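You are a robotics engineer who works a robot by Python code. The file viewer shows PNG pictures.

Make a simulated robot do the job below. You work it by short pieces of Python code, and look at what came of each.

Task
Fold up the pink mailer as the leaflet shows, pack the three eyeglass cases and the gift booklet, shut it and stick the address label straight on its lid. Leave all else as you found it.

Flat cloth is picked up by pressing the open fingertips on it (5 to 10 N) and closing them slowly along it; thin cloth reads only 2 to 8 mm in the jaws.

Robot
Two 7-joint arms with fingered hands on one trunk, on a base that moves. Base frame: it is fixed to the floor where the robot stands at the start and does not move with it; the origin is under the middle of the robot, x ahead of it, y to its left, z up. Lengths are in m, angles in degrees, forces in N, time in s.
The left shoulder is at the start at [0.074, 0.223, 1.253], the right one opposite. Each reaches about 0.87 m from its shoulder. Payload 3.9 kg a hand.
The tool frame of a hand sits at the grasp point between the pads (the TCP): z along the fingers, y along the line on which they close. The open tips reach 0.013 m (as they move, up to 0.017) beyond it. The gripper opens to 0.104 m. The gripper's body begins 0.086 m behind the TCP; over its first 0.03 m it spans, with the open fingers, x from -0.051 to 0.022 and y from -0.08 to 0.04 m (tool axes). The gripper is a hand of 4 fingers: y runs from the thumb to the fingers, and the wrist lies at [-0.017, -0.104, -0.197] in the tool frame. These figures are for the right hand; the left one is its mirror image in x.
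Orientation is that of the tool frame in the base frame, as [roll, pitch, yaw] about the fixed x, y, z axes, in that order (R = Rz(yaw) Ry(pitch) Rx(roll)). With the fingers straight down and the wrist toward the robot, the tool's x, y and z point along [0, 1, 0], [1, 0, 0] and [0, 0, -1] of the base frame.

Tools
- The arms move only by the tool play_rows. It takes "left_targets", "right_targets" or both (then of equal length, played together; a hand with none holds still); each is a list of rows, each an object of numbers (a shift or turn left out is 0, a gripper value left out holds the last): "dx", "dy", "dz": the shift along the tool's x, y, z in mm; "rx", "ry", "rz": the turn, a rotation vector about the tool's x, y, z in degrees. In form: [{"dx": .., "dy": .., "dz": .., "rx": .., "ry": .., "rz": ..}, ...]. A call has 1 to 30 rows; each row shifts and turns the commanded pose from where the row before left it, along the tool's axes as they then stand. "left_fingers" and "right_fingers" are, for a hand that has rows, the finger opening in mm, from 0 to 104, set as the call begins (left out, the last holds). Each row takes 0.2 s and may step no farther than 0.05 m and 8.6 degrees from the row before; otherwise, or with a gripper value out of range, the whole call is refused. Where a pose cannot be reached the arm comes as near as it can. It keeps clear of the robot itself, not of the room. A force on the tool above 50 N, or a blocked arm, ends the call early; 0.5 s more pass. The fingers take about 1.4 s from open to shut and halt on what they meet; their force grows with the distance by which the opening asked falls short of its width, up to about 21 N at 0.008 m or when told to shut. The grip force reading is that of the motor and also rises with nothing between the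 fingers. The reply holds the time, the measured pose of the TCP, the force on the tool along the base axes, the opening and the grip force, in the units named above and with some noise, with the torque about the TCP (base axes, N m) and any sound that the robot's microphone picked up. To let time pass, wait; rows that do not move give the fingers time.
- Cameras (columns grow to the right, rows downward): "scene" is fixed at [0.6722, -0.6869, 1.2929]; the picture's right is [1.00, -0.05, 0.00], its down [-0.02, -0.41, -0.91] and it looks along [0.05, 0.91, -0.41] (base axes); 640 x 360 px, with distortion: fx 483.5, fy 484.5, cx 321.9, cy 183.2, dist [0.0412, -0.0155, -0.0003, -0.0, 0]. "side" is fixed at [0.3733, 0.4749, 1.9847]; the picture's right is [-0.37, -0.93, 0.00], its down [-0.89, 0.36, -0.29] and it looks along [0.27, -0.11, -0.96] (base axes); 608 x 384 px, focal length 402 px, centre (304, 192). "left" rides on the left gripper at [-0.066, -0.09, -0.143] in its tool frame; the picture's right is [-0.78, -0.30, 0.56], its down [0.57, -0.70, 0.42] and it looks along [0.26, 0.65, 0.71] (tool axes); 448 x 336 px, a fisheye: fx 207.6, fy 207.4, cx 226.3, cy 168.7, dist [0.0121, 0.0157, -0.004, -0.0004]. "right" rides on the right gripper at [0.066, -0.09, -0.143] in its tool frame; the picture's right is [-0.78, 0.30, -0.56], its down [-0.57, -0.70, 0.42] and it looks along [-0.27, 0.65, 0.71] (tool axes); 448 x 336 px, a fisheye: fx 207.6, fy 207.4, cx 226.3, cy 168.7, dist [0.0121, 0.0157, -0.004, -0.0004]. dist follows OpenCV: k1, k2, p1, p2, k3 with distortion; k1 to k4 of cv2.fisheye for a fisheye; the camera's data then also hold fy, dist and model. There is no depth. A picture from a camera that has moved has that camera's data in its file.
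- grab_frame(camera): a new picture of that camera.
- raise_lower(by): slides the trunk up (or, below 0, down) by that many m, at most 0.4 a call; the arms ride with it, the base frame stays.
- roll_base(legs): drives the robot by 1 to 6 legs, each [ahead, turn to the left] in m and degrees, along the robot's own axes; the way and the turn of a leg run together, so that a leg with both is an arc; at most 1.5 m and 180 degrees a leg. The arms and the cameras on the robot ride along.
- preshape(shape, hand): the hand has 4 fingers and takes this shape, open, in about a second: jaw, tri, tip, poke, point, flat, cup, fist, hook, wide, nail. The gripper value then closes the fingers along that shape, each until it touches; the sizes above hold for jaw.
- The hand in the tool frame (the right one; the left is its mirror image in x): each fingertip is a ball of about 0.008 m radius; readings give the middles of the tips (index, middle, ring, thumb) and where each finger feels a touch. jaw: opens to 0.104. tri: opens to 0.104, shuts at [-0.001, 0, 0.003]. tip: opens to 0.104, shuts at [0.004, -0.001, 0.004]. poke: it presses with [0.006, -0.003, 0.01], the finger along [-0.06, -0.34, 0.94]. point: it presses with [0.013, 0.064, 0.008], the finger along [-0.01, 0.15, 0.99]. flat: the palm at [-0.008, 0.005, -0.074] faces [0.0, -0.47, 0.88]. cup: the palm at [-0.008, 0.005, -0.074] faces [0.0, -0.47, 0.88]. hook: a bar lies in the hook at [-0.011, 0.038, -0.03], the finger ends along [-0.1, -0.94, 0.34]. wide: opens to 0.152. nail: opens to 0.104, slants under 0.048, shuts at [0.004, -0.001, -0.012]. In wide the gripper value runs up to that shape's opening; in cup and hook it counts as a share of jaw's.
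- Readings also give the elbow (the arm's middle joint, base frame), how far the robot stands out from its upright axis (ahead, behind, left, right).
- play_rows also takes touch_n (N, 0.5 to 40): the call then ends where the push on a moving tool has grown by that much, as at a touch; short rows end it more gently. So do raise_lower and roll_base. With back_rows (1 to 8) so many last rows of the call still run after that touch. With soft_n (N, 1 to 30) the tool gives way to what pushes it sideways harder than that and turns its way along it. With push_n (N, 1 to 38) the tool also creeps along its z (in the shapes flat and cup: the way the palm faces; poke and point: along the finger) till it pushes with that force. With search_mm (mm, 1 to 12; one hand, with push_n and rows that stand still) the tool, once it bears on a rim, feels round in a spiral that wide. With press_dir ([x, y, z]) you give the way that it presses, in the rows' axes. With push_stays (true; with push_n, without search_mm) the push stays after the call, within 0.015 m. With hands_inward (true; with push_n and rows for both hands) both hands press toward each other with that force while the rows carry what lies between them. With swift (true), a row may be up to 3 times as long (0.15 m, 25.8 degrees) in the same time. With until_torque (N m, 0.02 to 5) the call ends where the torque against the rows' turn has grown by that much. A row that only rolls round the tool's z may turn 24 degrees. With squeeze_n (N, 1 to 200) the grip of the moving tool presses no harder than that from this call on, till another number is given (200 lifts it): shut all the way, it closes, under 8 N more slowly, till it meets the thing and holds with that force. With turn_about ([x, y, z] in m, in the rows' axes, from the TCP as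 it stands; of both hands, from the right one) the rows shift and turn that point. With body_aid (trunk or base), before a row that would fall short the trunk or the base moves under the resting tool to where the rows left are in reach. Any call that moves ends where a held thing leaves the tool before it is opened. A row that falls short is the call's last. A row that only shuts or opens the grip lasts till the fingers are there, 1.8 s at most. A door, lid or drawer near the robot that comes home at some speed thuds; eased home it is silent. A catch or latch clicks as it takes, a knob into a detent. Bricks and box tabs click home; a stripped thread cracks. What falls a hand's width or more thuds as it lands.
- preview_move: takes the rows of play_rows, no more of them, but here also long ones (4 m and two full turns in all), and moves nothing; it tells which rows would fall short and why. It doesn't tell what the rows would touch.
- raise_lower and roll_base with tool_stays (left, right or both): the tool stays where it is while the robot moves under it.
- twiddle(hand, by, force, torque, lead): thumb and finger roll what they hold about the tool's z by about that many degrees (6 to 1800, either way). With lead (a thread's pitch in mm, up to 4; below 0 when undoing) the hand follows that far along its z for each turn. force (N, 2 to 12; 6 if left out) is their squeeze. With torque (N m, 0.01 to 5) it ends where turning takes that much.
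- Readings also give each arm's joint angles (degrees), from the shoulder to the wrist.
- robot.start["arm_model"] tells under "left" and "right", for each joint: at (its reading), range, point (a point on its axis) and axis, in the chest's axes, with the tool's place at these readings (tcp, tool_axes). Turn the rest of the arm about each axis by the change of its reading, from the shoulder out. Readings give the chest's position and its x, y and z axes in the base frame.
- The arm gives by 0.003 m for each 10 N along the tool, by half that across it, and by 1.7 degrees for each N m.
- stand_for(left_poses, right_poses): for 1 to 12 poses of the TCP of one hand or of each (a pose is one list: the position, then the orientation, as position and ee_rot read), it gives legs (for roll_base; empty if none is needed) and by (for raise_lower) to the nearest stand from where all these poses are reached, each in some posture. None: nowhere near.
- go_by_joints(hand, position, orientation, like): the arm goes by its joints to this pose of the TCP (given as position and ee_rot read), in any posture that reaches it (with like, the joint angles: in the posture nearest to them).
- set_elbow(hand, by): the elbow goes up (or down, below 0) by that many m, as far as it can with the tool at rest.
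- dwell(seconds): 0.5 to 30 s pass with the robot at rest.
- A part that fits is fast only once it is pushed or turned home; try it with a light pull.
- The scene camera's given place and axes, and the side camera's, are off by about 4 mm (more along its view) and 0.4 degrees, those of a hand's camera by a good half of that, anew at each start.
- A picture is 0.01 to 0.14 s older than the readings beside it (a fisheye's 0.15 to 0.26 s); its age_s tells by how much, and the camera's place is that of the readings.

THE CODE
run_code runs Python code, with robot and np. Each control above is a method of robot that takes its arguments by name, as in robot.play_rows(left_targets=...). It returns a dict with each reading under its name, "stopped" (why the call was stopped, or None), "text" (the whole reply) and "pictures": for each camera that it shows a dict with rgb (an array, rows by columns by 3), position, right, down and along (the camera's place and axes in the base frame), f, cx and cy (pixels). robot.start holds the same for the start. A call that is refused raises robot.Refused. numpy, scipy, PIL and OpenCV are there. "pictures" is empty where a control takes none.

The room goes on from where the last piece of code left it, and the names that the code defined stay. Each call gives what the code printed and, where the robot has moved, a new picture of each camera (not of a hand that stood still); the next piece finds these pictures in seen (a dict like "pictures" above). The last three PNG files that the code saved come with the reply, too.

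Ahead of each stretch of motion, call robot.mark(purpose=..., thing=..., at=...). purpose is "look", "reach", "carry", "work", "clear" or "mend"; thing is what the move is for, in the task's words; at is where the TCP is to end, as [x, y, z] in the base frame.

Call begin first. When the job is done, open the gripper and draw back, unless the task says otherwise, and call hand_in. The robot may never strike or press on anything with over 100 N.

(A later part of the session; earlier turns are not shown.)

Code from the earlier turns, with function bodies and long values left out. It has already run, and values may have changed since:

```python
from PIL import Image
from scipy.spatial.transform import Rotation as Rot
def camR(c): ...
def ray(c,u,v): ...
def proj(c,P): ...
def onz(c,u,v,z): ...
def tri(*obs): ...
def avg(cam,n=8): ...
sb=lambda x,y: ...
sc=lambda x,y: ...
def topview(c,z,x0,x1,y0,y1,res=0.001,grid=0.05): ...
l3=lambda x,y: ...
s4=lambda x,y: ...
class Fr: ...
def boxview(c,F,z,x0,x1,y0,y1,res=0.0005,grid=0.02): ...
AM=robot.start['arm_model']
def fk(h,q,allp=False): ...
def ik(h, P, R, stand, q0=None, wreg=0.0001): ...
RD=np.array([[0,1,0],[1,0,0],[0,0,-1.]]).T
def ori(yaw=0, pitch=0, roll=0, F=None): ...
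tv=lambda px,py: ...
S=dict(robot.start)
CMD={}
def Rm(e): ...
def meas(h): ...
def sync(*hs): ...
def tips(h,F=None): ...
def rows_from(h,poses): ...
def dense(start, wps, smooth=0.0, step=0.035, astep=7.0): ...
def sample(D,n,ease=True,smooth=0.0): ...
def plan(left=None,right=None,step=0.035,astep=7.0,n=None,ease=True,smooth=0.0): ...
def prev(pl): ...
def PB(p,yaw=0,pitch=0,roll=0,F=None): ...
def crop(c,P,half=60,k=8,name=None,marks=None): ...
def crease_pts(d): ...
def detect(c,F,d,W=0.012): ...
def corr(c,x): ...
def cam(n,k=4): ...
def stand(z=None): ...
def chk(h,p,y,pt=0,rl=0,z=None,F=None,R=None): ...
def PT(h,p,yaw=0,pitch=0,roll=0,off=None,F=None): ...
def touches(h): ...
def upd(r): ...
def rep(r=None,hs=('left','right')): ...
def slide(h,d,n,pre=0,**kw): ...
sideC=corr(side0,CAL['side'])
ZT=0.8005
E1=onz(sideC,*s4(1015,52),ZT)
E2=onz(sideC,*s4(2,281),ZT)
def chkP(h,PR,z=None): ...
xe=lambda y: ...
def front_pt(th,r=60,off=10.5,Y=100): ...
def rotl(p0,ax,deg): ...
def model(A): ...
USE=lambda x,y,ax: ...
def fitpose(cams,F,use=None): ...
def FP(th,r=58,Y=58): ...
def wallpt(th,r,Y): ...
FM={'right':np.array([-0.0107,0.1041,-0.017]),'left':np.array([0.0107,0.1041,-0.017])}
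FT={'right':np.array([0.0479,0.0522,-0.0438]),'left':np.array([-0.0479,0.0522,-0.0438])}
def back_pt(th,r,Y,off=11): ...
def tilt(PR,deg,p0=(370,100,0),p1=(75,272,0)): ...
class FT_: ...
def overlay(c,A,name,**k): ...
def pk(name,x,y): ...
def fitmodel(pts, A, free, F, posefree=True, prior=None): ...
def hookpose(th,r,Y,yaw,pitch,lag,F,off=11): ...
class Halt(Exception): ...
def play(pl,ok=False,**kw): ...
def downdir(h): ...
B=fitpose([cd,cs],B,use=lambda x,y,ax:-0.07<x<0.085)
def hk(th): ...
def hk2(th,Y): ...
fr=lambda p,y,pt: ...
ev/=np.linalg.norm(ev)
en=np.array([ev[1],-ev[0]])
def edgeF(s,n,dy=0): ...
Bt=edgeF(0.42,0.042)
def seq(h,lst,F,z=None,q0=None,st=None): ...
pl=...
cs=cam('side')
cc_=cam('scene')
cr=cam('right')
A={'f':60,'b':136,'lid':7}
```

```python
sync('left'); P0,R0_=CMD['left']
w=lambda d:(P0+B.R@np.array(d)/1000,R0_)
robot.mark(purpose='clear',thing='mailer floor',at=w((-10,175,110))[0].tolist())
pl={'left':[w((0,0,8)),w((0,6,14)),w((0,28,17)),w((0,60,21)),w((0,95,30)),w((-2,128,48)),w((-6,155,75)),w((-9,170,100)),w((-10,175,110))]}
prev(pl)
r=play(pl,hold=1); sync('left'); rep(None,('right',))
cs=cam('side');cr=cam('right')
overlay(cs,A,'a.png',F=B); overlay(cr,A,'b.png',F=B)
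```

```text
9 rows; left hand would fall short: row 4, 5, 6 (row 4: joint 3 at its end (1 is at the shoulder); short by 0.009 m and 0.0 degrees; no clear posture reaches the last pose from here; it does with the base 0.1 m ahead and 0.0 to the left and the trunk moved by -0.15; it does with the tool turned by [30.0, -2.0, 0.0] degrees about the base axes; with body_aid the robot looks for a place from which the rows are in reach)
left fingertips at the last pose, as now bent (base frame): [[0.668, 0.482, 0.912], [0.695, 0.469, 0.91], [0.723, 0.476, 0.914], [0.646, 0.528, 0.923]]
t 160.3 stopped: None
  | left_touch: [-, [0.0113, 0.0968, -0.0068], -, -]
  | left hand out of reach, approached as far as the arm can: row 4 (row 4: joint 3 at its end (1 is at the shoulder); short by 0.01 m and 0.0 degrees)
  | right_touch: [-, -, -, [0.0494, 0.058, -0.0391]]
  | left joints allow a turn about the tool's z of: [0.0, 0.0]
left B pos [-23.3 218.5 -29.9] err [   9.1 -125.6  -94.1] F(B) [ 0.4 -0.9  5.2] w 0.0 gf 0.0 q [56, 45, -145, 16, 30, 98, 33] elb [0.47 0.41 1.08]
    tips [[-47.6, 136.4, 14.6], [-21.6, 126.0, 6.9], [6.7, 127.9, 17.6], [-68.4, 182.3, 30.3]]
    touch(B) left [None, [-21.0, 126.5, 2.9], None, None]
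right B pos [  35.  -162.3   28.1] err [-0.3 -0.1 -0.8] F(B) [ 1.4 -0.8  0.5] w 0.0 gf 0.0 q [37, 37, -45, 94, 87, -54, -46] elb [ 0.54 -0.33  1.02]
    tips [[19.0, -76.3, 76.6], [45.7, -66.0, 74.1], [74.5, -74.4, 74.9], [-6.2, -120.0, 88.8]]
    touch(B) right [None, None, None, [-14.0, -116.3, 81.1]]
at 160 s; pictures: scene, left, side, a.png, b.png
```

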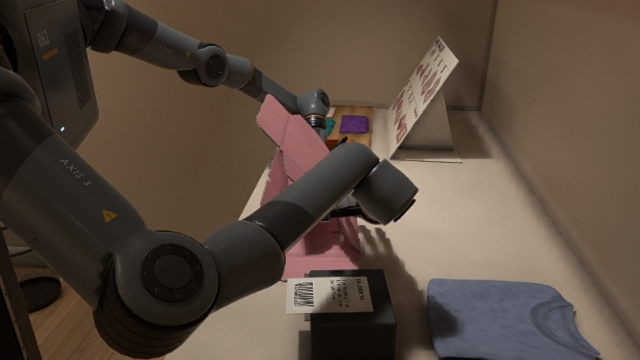

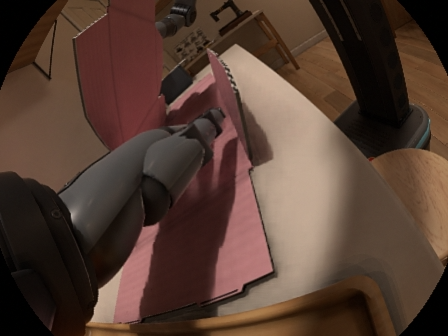

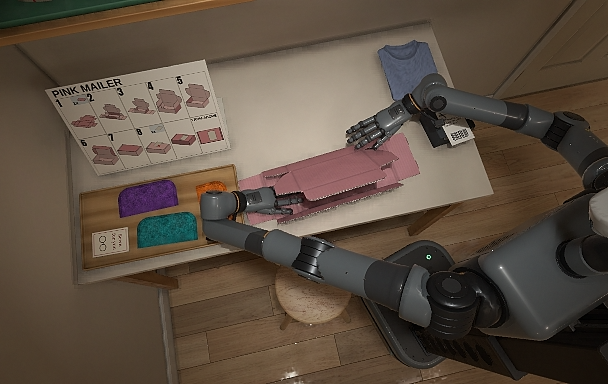

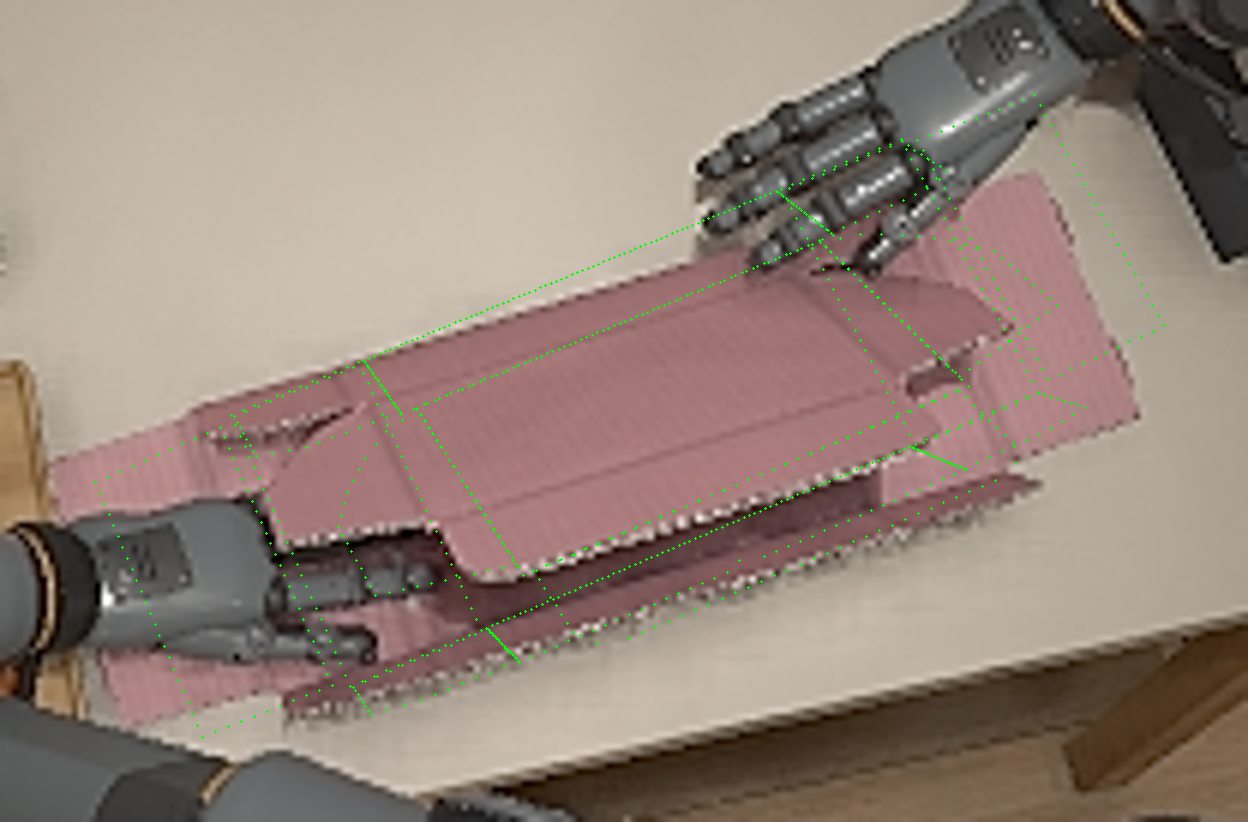

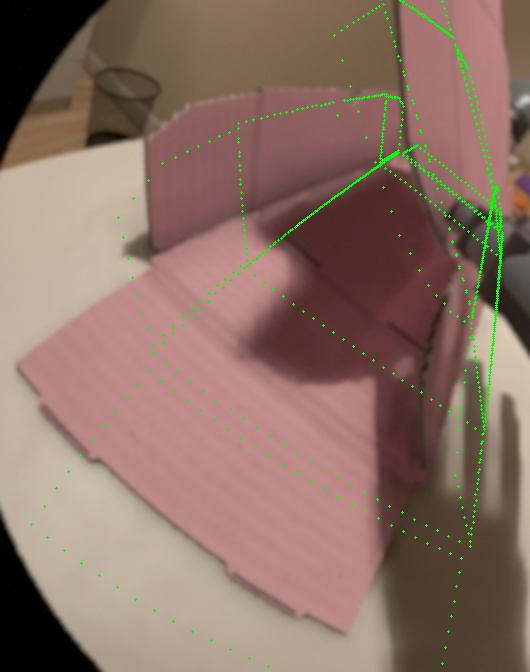

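```python
print(np.array(S['left_fingertips']), S['left_ee_rot'])
cc_=cam('scene'); cl=cam('left')
pts=[('iR',2,pk('a.png',1030,172)),('iR',3,pk('a.png',1140,415)),('iL',2,pk('a.png',50,462)),('iL',3,pk('a.png',130,725)),
     ('dR',5,pk('a.png',1012,324)),('dL',5,pk('a.png',282,552)),('lid',2,pk('a.png',440,522)),('lid',3,pk('a.png',903,388)),
     ('iR',3,pk('b.png',18,367)),('iR',2,pk('b.png',346,631)),('efR',1,pk('b.png',153,253))]
A2,B2=fitmodel(pts,A,['b','lid'],B)
overlay(cs,A2,'a.png',F=B2); overlay(cl,A2,'b.png',F=B2)
a,_=crop(cs,np.array([0.75,0.55,ZT]),half=60,k=5); b,_=crop(sideC,np.array([0.75,0.55,ZT]),half=60,k=5)
Image.fromarray(np.hstack([a,b])).save('c.png')
```

```text
[[-0.0161  0.093  -0.0201]
 [ 0.0108  0.0984 -0.0105]
 [ 0.0388  0.0968 -0.022 ]
 [-0.0412  0.0552 -0.0472]] [164.3, -0.2, -3.5]
pose [ 0.7203  0.2553 -4.1243] {'f': 60.0, 'b': 135.5, 'lid': -7.5} res [1.  0.4 0.  0.7 0.2 0.9 0.6 1.1 0.  0.5 0.1 0.6 2.1 1.2 0.6 0.7 0.1 0.5
 0.  0.6 0.6 1.9]
at 160 s; pictures: a.png, b.png, c.png
```

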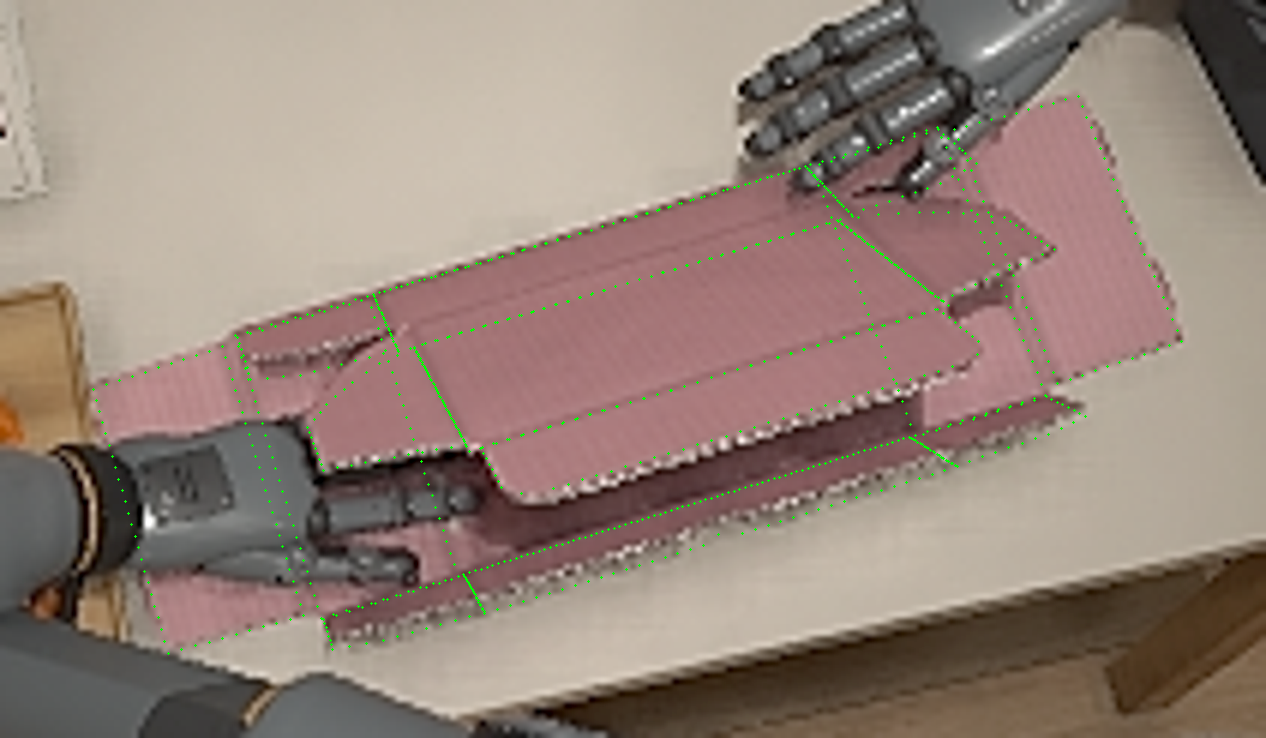

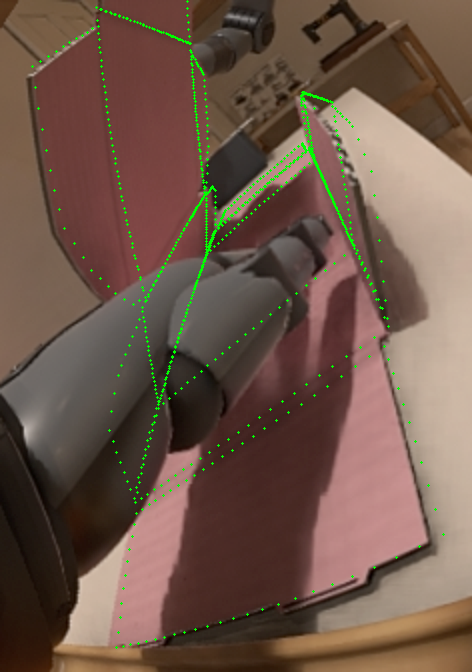

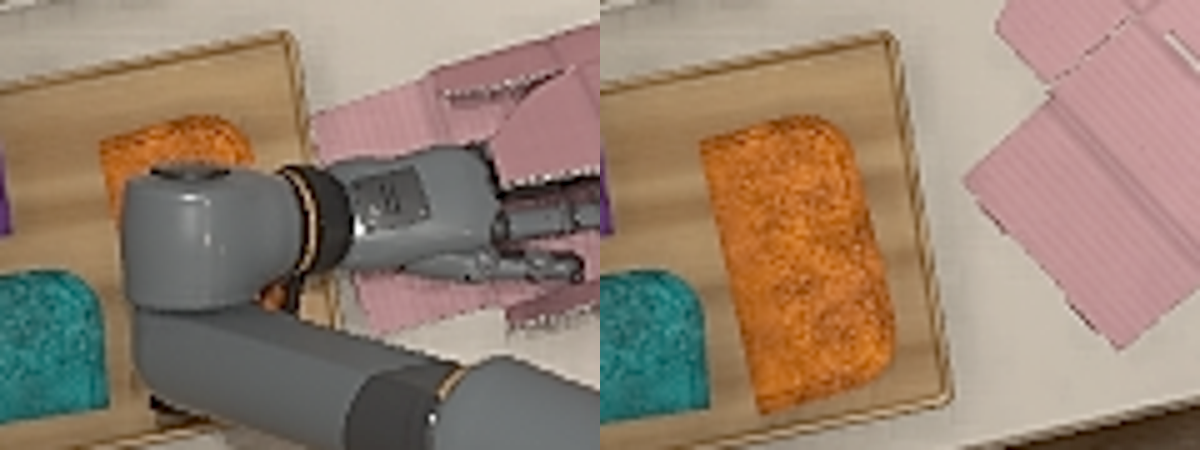

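```python
B=B2; A={'f':60,'b':126,'lid':6}
print((tips('left',B)*1000).round(),(tips('right',B)*1000).round())
def ypr(R,F=None):
    M=(F or B).R.T@R@RD.T
    z,x,y=Rot.from_matrix(M).as_euler('ZXY',degrees=True); return round(z,1),round(-y,1),round(x,1)
print(ypr(meas('left')[1]),ypr(meas('right')[1]))
def pv(pl,quiet=False):
    n=len(next(iter(pl.values())))
    r=robot.preview_move(**{h+'_targets':rows_from(h,p[:30]) for h,p in pl.items()}); t=r['text']
    ok='every row is in reach' in t
    if not ok or not quiet: print(n,'rows;',t.split('\n')[0][:700])
    return ok
def go(pl,**kw):
    if not pv(pl,True): raise Halt('preview')
    return play(pl,**kw)
fl=lambda p,y,pt: PT('left',p,y,pt,0,FM['left'])
plL=plan(left=[fl((-2,102,45),-86,12),fl((-15,150,80),-76,8),fl((-70,230,150),-55,0)],smooth=0.6,step=0.03)
pv(plL)
q=np.array(S['left_joint angles'])
for P_,R_ in plL['left']:
    q,e,ea,pts=ik('left',P_,R_,stand(None),q); print(q.round(),round(e*1000,1))
```

```text
[[-47. 104.  15.]
 [-20.  97.   7.]
 [  8. 102.  18.]
 [-73. 148.  30.]] [[  42. -100.   77.]
 [  67.  -87.   74.]
 [  97.  -92.   75.]
 [  21. -146.   89.]]
(np.float64(-89.4), np.float64(15.7), np.float64(0.2)) (np.float64(96.0), np.float64(15.0), np.float64(0.3))
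10 rows; every row is in reach
[  63.   50. -144.   28.   25.   92.   32.] 0.0
[  69.   56. -144.   38.   21.   86.   34.] 0.0
[  74.   62. -145.   46.   19.   82.   35.] 0.0
[  77.   67. -145.   52.   17.   79.   37.] 0.0
[  81.   73. -145.   57.   13.   75.   40.] 0.0
[  85.   80. -145.   63.    9.   72.   43.] 0.0
[  88.   86. -145.   67.    4.   69.   48.] 0.0
[  92.   92. -145.   70.   -1.   67.   52.] 0.0
[  96.   98. -145.   73.   -7.   66.   58.] 0.0
[  98.  101. -145.   74.  -11.   66.   61.] 0.0
at 160 s; pictures: scene, side
```

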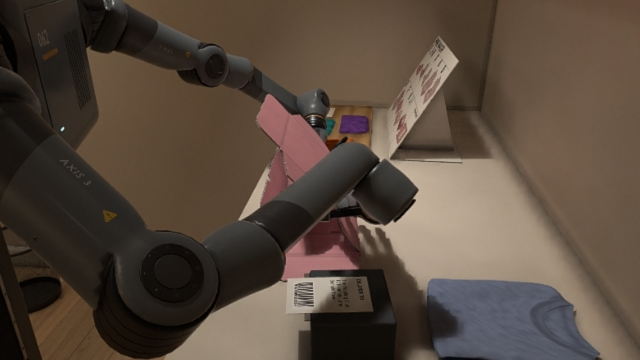

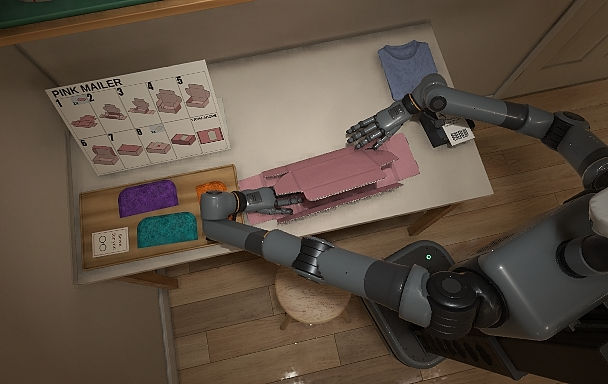

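```python
plL=plan(left=[fl((-8,98,38),-87,13),fl((-20,172,68),-76,8),fl((-70,235,150),-55,0)],smooth=0.5,step=0.03)
n=len(plL['left'])
plR=plan(right=[fr(back_pt(128,121,-112),90,15)],n=5,ease=False)
pl={'left':plL['left'],'right':list(plR['right'])+[plR['right'][-1]]*(n-5)}
robot.mark(purpose='clear',thing='mailer floor',at=pl['left'][-1][0].tolist())
r=go(pl,lf=100,hold=1); sync('left')
cs=cam('side');cr=cam('right')
overlay(cs,A,'a.png',F=B); overlay(cr,A,'b.png',F=B)
```

```text
t 163.8 stopped: None
  | right_touch: [-, -, -, [0.053, 0.0623, -0.0477]]
  | left joints allow a turn about the tool's z of: [270.0, -60.0]
  | right joints allow a turn about the tool's z of: [120.0, -160.0]
left B pos [-139.8  314.9  128.6] err [ 0.4 -0.8 -2.1] F(B) [0.4 0.1 0.9] w 0.0 gf 0.0 q [78, 103, -120, 73, -16, 67, 64] elb [0.3  0.5  1.27]
    tips [[-100.8, 229.7, 148.2], [-71.3, 235.8, 144.3], [-52.6, 257.4, 150.0], [-142.1, 245.5, 175.0]]
right B pos [  55.4 -153.4   44.8] err [1.8 0.9 1.5] F(B) [ 0.7 -0.6 -0.7] w 0.0 gf 0.1 q [37, 36, -48, 101, 76, -50, -30] elb [ 0.54 -0.32  1.01]
    tips [[39.0, -67.0, 92.6], [65.7, -56.7, 90.1], [94.5, -65.0, 91.1], [12.4, -111.7, 104.2]]
    touch(B) right [None, None, None, [2.5, -105.1, 106.8]]
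at 164 s; pictures: scene, right, left, side, a.png, b.png
```

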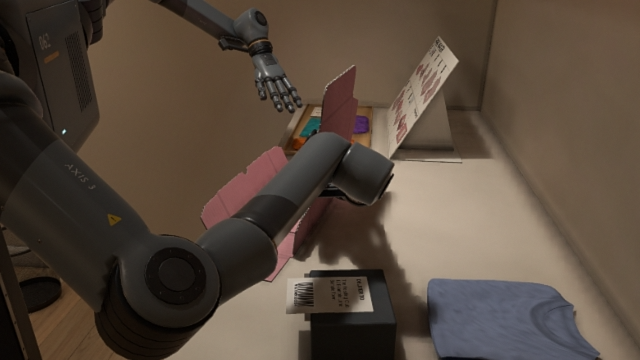

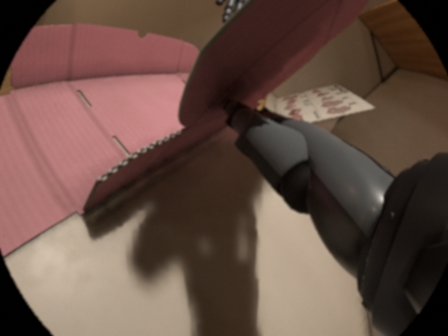

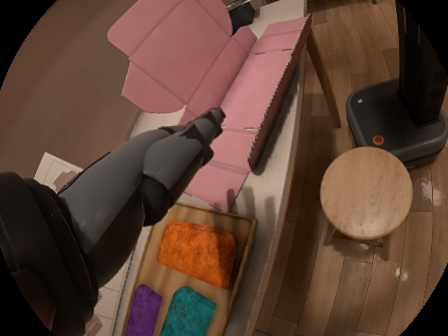

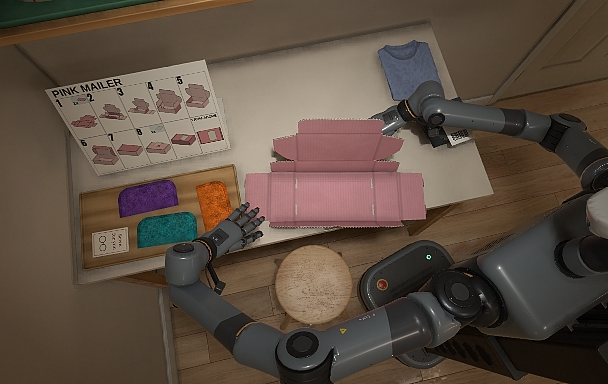

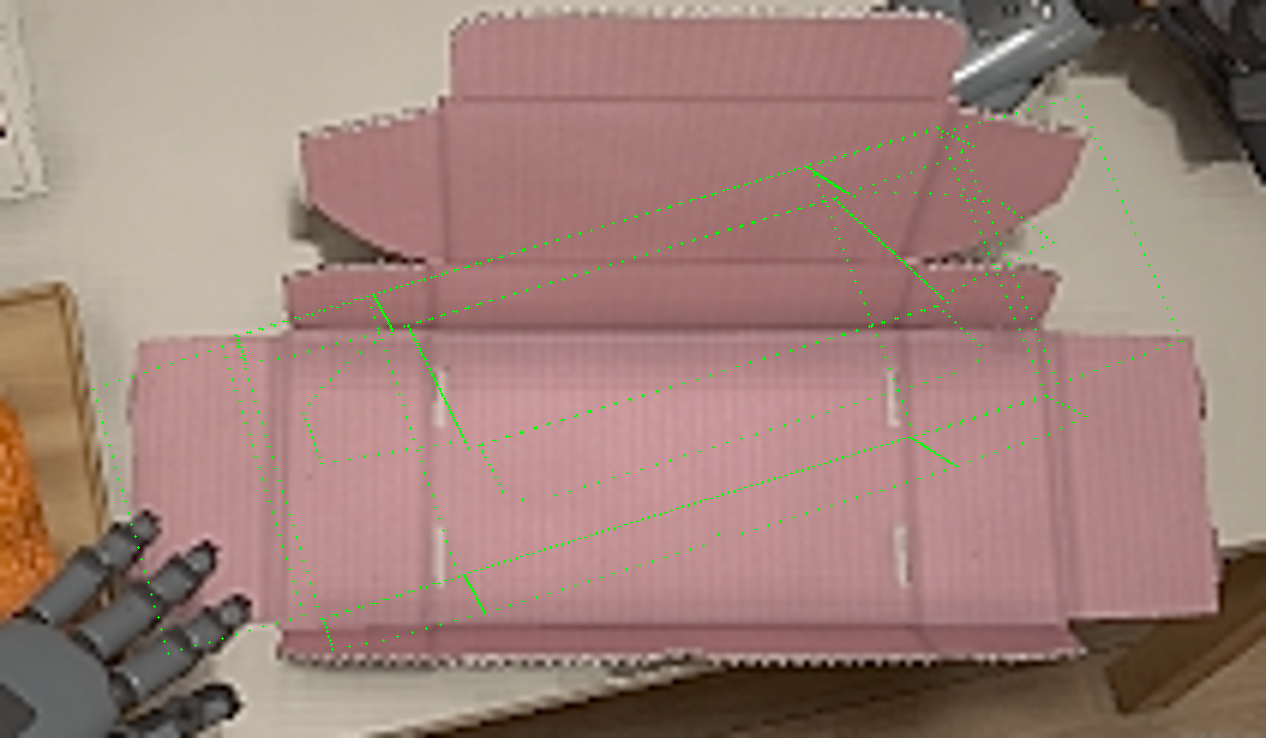

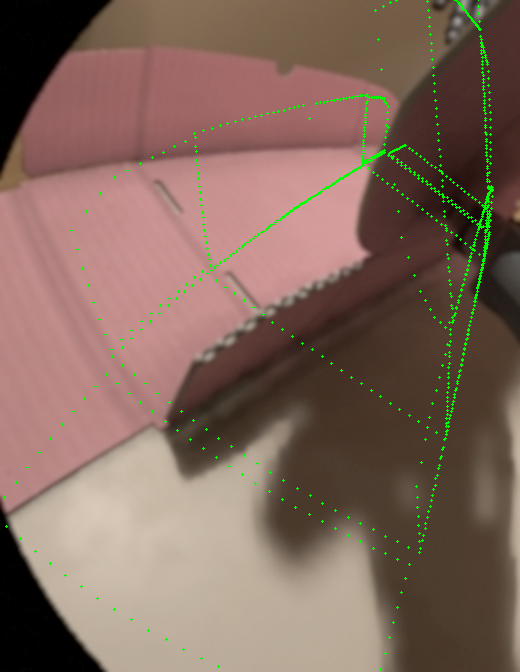

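```python
cc_=cam('scene'); cl=cam('left')
pts=[('iR',2,pk('a.png',1192,338)),('iR',3,pk('a.png',1217,610)),('iL',2,pk('a.png',138,340)),
     ('dR',5,pk('a.png',1088,140)),('dL',5,pk('a.png',298,133)),('lid',2,pk('a.png',440,100)),('lid',3,pk('a.png',947,98)),
     ('b',2,pk('a.png',430,263)),('b',3,pk('a.png',920,260)),('efR',1,pk('a.png',1060,628)),('efL',1,pk('a.png',285,628)),('efR',2,pk('a.png',1085,650)),('efL',2,pk('a.png',278,655)),
     ('ebR',1,pk('b.png',166,424)),('ebR',2,pk('b.png',197,360)),('f',6,pk('b.png',153,48))]
A2,B2=fitmodel(pts,{'f':60,'b':70,'lid':0},['b','lid','f'],Fr(0.66,0.22,-21,ZT))
overlay(cs,A2,'a.png',F=B2); overlay(cl,A2,'b.png',F=B2); overlay(cc_,A2,'c.png',F=B2)
def edge_in(F):
    a=F.b(np.r_[E1[:2],ZT])*1000; b=F.b(np.r_[E2[:2],ZT])*1000
    return lambda Y: a[0]+(Y-a[1])*(b[0]-a[0])/(b[1]-a[1])
xe=edge_in(B2); print([ (Y,round(xe(Y))) for Y in (-273,-195,-123,0,123,273)])
print((tips('right',B2)*1000).round())
```

```text
pose [  0.6608   0.2639 -21.5819] {'f': 65.2, 'b': 83.1, 'lid': 1.3} res [0.3 0.1 0.3 0.2 0.3 0.  0.1 1.2 0.5 0.3 0.2 0.1 1.7 0.2 0.2 0.1 0.4 0.2
 0.  0.5 0.  0.2 0.1 0.4 0.3 0.9 0.2 0.7 0.2 0.1 1.1 0.2]
[(-273, -41), (-195, -58), (-123, -75), (0, -103), (123, -130), (273, -164)]
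[[116. -38.  93.]
 [138. -21.  90.]
 [168. -20.  91.]
 [104. -89. 104.]]
at 164 s; pictures: a.png, b.png, c.png
```

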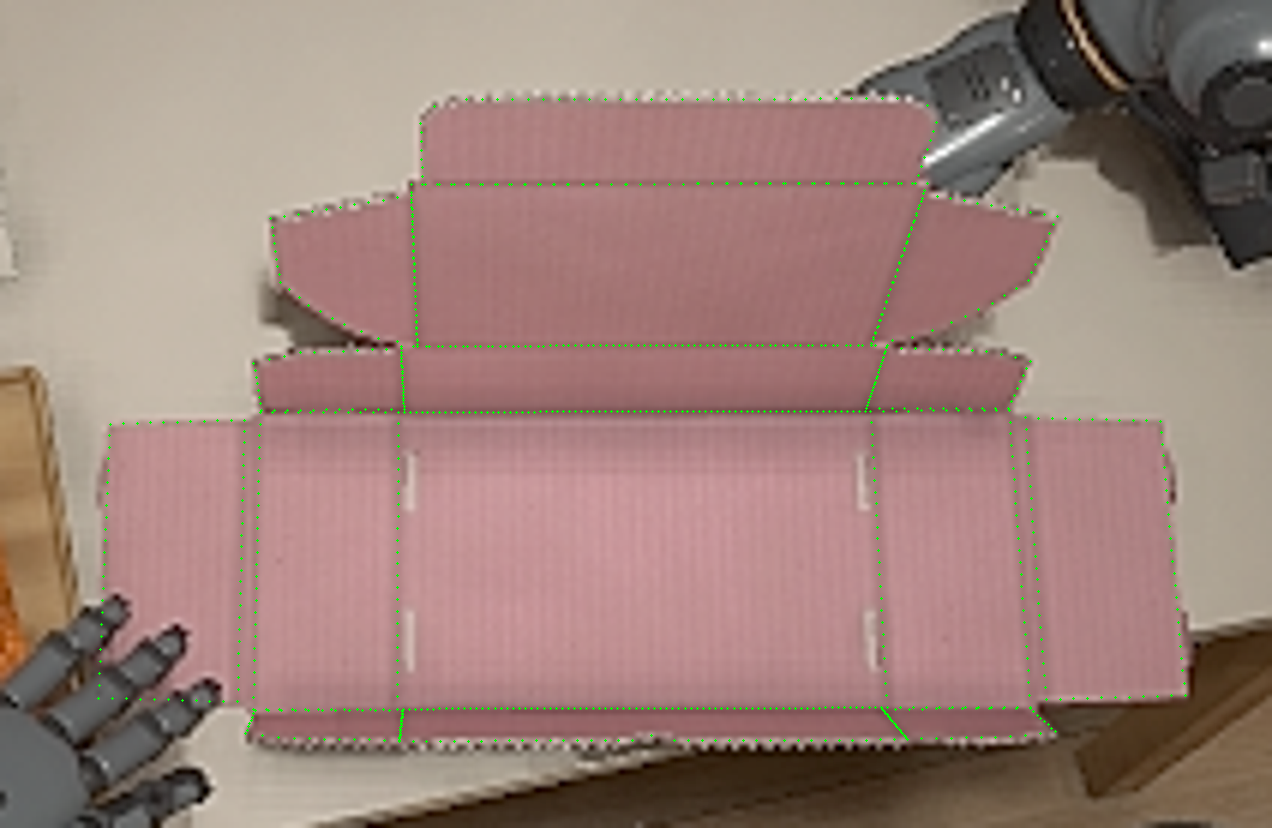

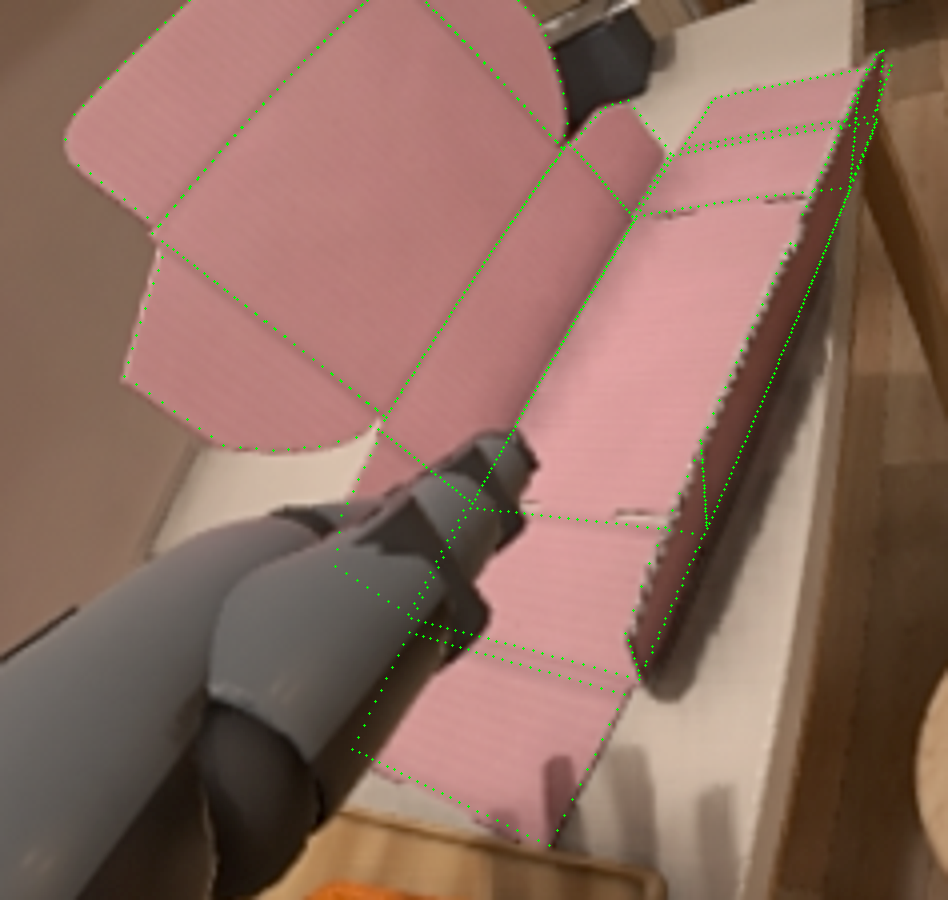

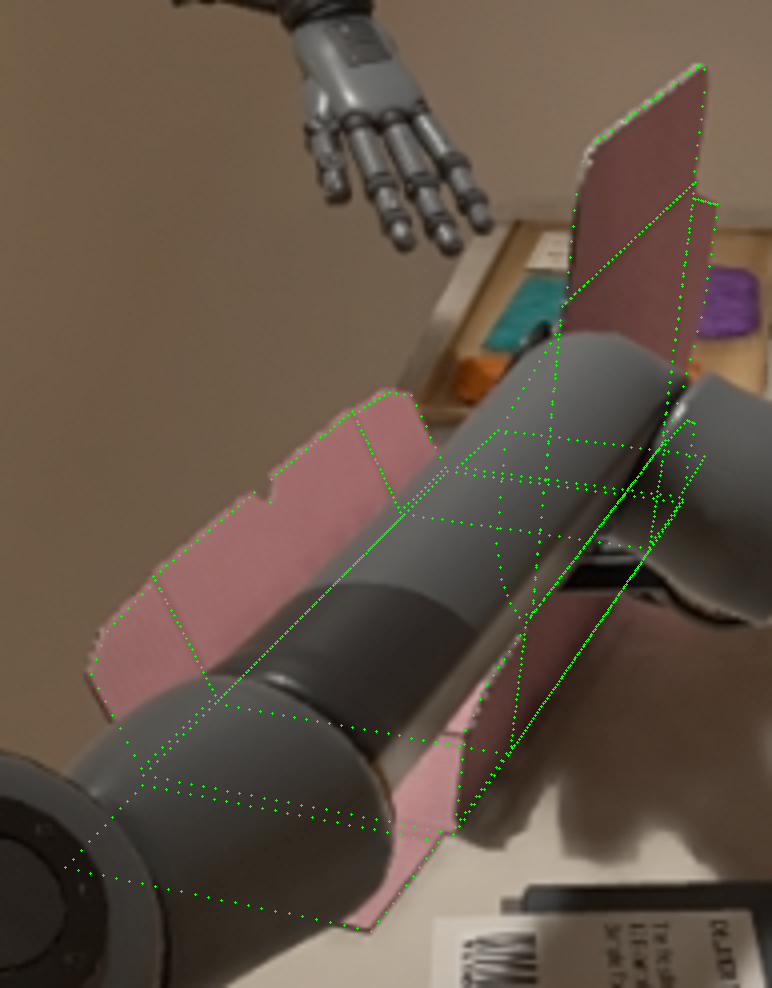

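```python
B=B2; A=A2
q0=np.array(S['left_joint angles'])
st=stand(None); print(st)
def fkw(h,q,st=None):
    st=st or stand(None); Rs=Rot.from_euler('z',st[2],degrees=True).as_matrix(); p,r_=fk(h,q)
    return Rs@p+[st[0],st[1],st[3]],Rs@r_
for tgt in [PB((-100,260,170),-30,0),PB((-25,238,10),-30,0)]:
    q1,e,ea,pts=ik('left',*tgt,st,np.array([10,30,0,100,50,-80,-50.])); print(q1.round(),e,pts[3].round(2))
tgt=PB((-100,260,170),-30,0)
q1,e,ea,pts=ik('left',*tgt,st,np.array([10,30,0,100,50,-80,-50.]))
for s in np.linspace(0,1,11):
    P_,R_=fkw('left',q0+(q1-q0)*s); print(round(s,1),P_.round(2),(B.b(P_)*1000).round(),'midtip',(B.b(P_+R_@FM['left'])*1000).round())
print('R ears')
seq('right',[((-150,-30,60),45,10),((-40,-200,45),-15,0),((0,-190,45),0,0),((0,-80,45),0,0),((-110,-310,-20),45,30),((0,-200,110),75,10),((0,-120,50),85,0)],B,q0=S['right_joint angles'])
```

```text
(0.2308, -0.0081, 7.5, 1.1882)
[  18.   48.   26.   90.   77. -109.  -57.] 2.6189220698847297e-06 [0.35 0.45 1.02]
[ 19.  38.  11.  76.  67. -89. -67.] 3.878956571992776e-06 [0.37 0.41 0.99]
0.0 [0.6  0.58 0.93] [-170.  272.  127.] midtip [-79. 216. 146.]
0.1 [0.74 0.56 0.97] [-36. 306. 166.] midtip [ 46. 241. 197.]
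0.2 [0.85 0.54 1.02] [ 69. 328. 223.] midtip [145. 260. 261.]
0.3 [0.91 0.54 1.08] [132. 347. 278.] midtip [210. 286. 323.]
0.4 [0.94 0.55 1.11] [155. 368. 311.] midtip [239. 321. 361.]
0.5 [0.94 0.57 1.11] [147. 385. 313.] midtip [239. 357. 365.]
0.6 [0.91 0.58 1.09] [119. 388. 288.] midtip [218. 379. 333.]
0.7 [0.87 0.58 1.05] [ 79. 372. 249.] midtip [183. 373. 280.]
0.8 [0.81 0.57 1.01] [ 30. 340. 212.] midtip [137. 336. 229.]
0.9 [0.74 0.55 0.99] [-29. 299. 186.] midtip [ 77. 279. 198.]
1.0 [0.66 0.54 0.97] [-100.  260.  170.] midtip [ -2. 217. 189.]
R ears
r [-150.  -30.   60.] q [ 29. -12. -86.  93. -20. -95.  77.] 0.0 0.0 elb [ 0.44 -0.11  0.94]
r [ -40. -200.   45.] q [  -9.  -14.  -66.  102.  -54. -113.   87.] 0.0 0.0 elb [ 0.29 -0.13  0.92]
r [   0. -190.   45.] q [  -5.   -9.  -61.  107.  -47. -105.   73.] 0.0 0.0 elb [ 0.31 -0.15  0.91]
r [ -0. -80.  45.] q [  14.  -21.  -58.   82.  -38. -105.   83.] 0.0 0.0 elb [ 0.38 -0.08  0.94]
r [-110. -310.  -20.] q [  11.   43. -108.  119.  -70.  -85.  104.] 0.0 0.0 elb [ 0.4  -0.39  0.96]
r [   0. -200.  110.] q [  8.  30. -56. 142.   5. -76.  25.] 0.1 0.0 elb [ 0.4  -0.33  0.93]
r [   0. -120.   50.] q [ 23.  18. -58. 119.  19. -76.  18.] 0.0 0.0 elb [ 0.47 -0.26  0.93]
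at 164 s; pictures: none, as the robot has not moved
```

```python
robot.mark(purpose='reach',thing='left side panel of the mailer',at=PB((-25,238,12),-30,0)[0].tolist())
r=upd(robot.preshape(shape='wide',hand='left')); rep(r,('left',)); print(np.array(S['left_fingertips']))
pl=plan(left=[PB((-60,250,90),-32,0),PB((-25,238,26),-30,0)],smooth=0.6,step=0.03)
if pv(pl):
    r=play(pl,lf=60,hold=2); print(np.array(S['left_fingertips']))
```

```text
t 164.7 stopped: None
left B pos [-169.4  272.5  128.4] err [-0.1  0.2 -0.2] F(B) [0.8 0.5 0.1] w 0.1439 gf 0.0 q [78, 103, -120, 73, -16, 67, 64] elb [0.3  0.5  1.27]
    tips [[-113.2, 209.7, 141.8], [-97.3, 230.3, 140.6], [-78.6, 248.7, 146.0], [-235.6, 313.6, 137.3]]
[[-0.015   0.0828 -0.0141]
 [ 0.011   0.0827 -0.0127]
 [ 0.037   0.0862 -0.0179]
 [-0.008  -0.0775 -0.0084]]
8 rows; every row is in reach
t 167.4 stopped: None
  | left_mean force: [-0.05, 0.27, -0.28]
  | right_mean force: [0.19, 0.04, -0.04]
  | right_touch: [-, -, -, [0.0508, 0.0628, -0.0481]]
  | left joints allow a turn about the tool's z of: [60.0, -240.0]
left B pos [-27.  240.   24.6] err [-2.   2.  -1.4] F(B) [-0.1 -0.4 -0.5] w 0.0596 gf 0.0 q [70, 80, -118, 67, -3, 48, 70] elb [0.4  0.49 1.21]
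    tips [[-0.6, 212.3, 19.9], [9.9, 232.0, 21.1], [21.9, 249.6, 23.1], [-59.9, 259.4, 21.9]]
[[-0.0108  0.0367  0.0047]
 [ 0.0115  0.036   0.0034]
 [ 0.0327  0.0376  0.0013]
 [ 0.0004 -0.0382  0.0028]]
at 167 s; pictures: scene, left, side
```

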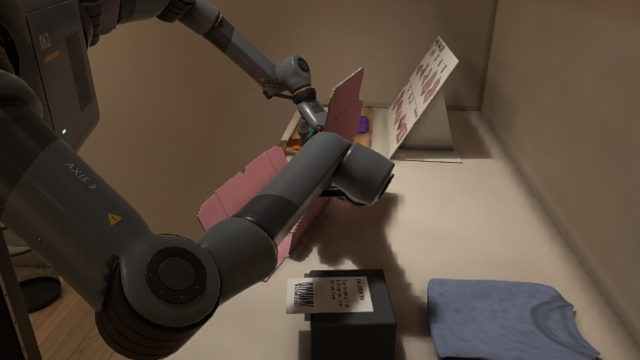

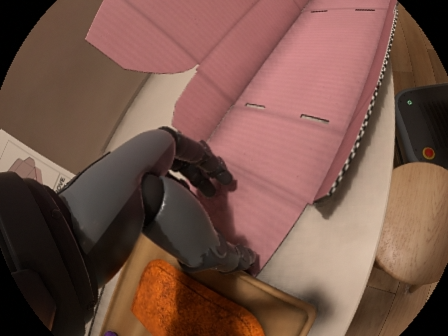

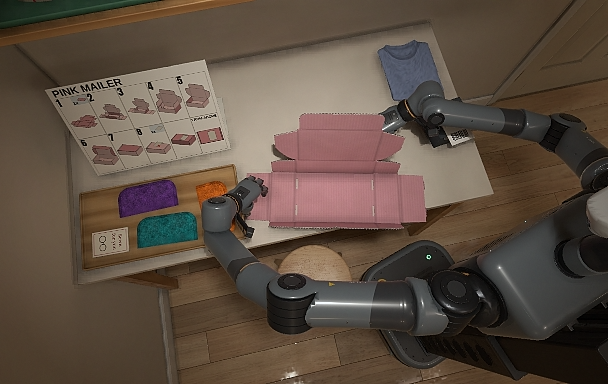

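```python
cs=cam('side');cr=cam('right');cl=cam('left')
overlay(cs,A,'a.png',F=B); overlay(cr,A,'b.png',F=B); overlay(cl,A,'c.png',F=B)
```

```text
at 167 s; pictures: a.png, b.png, c.png
```

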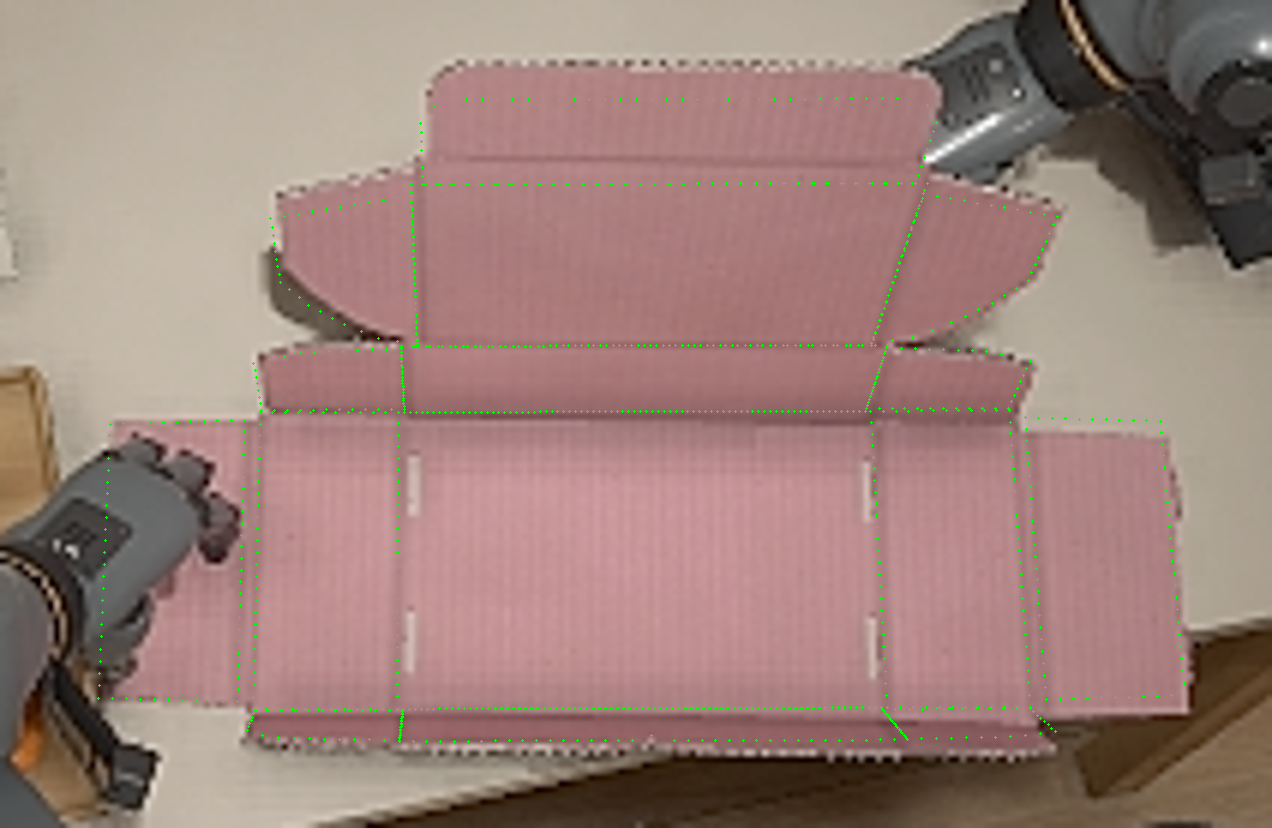

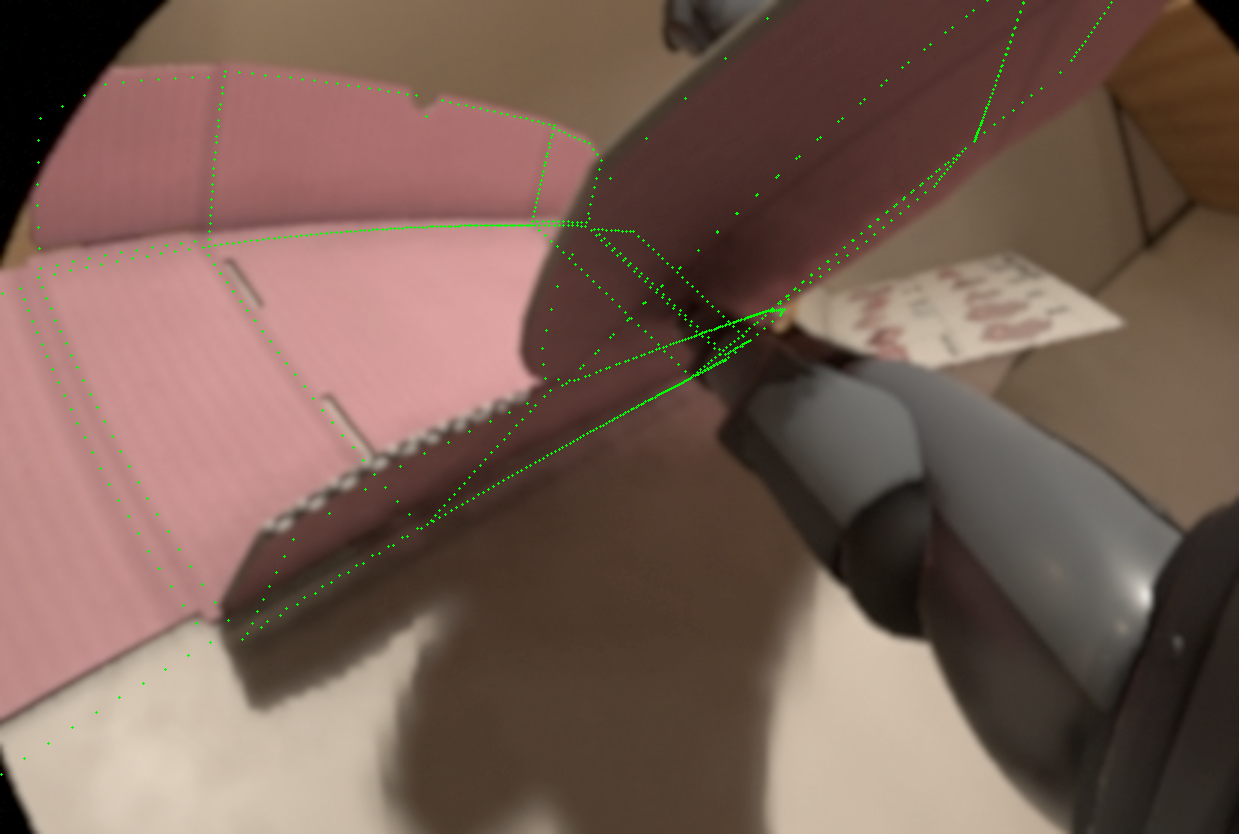

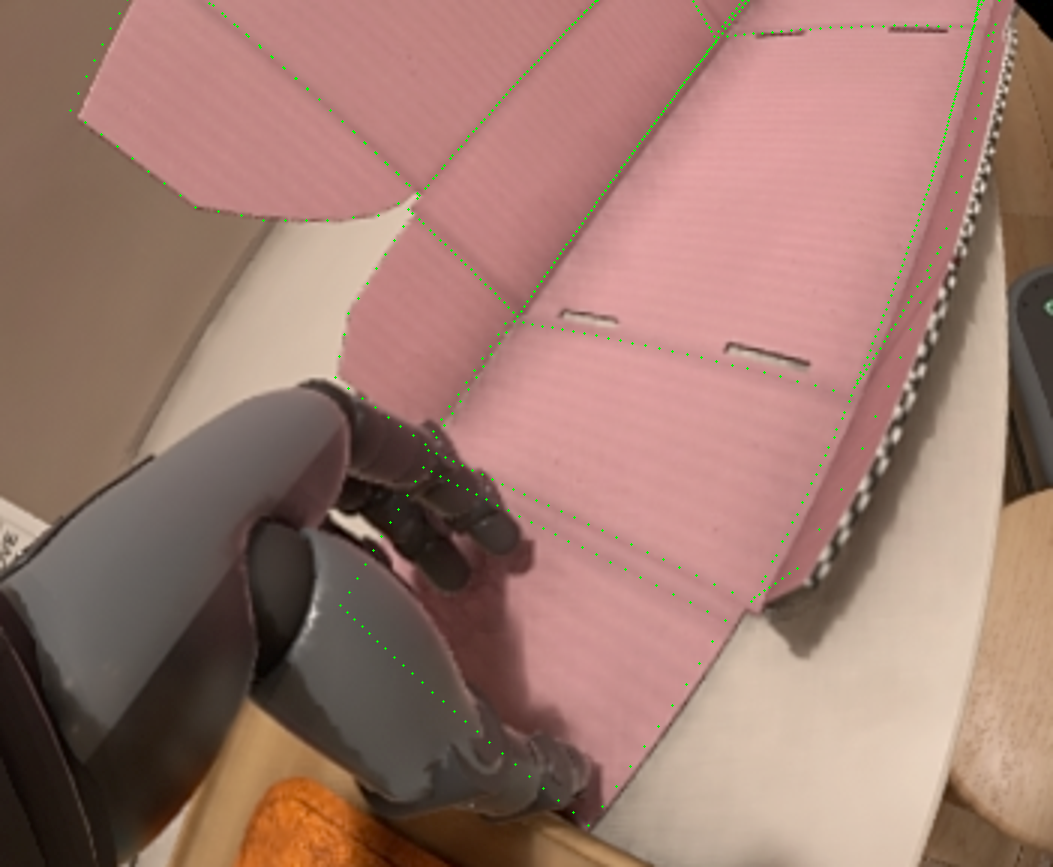

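```python
pts=[('iR',2,pk('a.png',1167,437)),('iR',3,pk('a.png',1188,712)),('iL',2,pk('a.png',114,421)),
     ('dR',5,pk('a.png',1062,210)),('dL',5,pk('a.png',277,197)),('lid',2,pk('a.png',422,159)),('lid',3,pk('a.png',923,166)),
     ('efR',2,pk('a.png',1055,748)),('efL',2,pk('a.png',248,738)),
     ('ebR',1,pk('b.png',222,612)),('ebR',2,pk('b.png',264,528)),('f',6,pk('b.png',222,66)),('dL',5,pk('c.png',80,118)),('efL',1,pk('c.png',762,606)),('efL',2,pk('c.png',815,582)),('b',1,pk('c.png',520,320))]
A,B=fitmodel(pts,A,['b','lid','f'],B)
xe=edge_in(B); print([ (Y,round(xe(Y))) for Y in (-273,-195,-123,0,123,273)])
robot.mark(purpose='work',thing='left side panel of the mailer (hold down)',at=PB((-22,235,12),-30,0)[0].tolist())
pl=plan(left=[PB((-22,235,16),-30,0)],n=2)
r=go(pl,show=False)
r=play({'left':[CMD['left']]*6},push_n=22,push_stays=True); rep(None,('right',)); print(ypr(meas('right')[1]))
```

```text
pose [  0.6553   0.2653 -22.5185] {'f': 63.4, 'b': 79.1, 'lid': 0.8} res [0.3 0.4 0.3 0.5 0.  0.9 0.2 0.7 0.1 0.2 0.7 0.1 1.4 0.1 0.  0.9 0.7 0.7
 0.1 0.1 1.8 0.6 1.1 0.3 0.7 0.6 0.1 1.1 0.4 0.2 1.7 2.1]
[(-273, -31), (-195, -50), (-123, -67), (0, -97), (123, -127), (273, -163)]
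t 170.3 stopped: None
  | left_mean force: [-1.97, 0.14, 16.59]
  | left_still pressing with: 22
  | left_touch: [[-0.0151, 0.039, 0.0117], [0.0096, 0.036, 0.0131], -, [-0.0042, -0.0437, 0.012]]
  | right_mean force: [0.5, -0.15, 0.06]
  | right_touch: [-, -, -, [0.0502, 0.0631, -0.0486]]
  | left joints allow a turn about the tool's z of: [50.0, -240.0]
left B pos [-22.6 237.6  14.9] err [0. 0. 0.] F(B) [-1.1 -0.8 22.4] w 0.0595 gf 0.0 q [68, 78, -117, 65, -2, 48, 68] elb [0.4  0.49 1.2 ]
    tips [[4.0, 210.0, 10.2], [14.4, 228.8, 10.8], [26.3, 247.3, 13.8], [-56.3, 256.6, 11.8]]
    touch(B) left [[3.8, 205.1, 3.2], [13.5, 228.1, 1.9], None, [-62.6, 255.6, 2.8]]
right B pos [ 164.1 -114.5   45.9] err [ 0.7 -0.7  2.6] F(B) [ 0.9  0.  -0.3] w 0.0 gf 0.2 q [37, 36, -48, 100, 76, -50, -31] elb [ 0.54 -0.32  1.01]
    tips [[121.2, -38.1, 94.2], [143.2, -19.8, 91.7], [173.1, -18.5, 92.7], [111.7, -87.8, 106.2]]
    touch(B) right [None, None, None, [101.2, -84.4, 109.2]]
(np.float64(108.5), np.float64(14.9), np.float64(0.1))
at 170 s; pictures: scene, left, side
```

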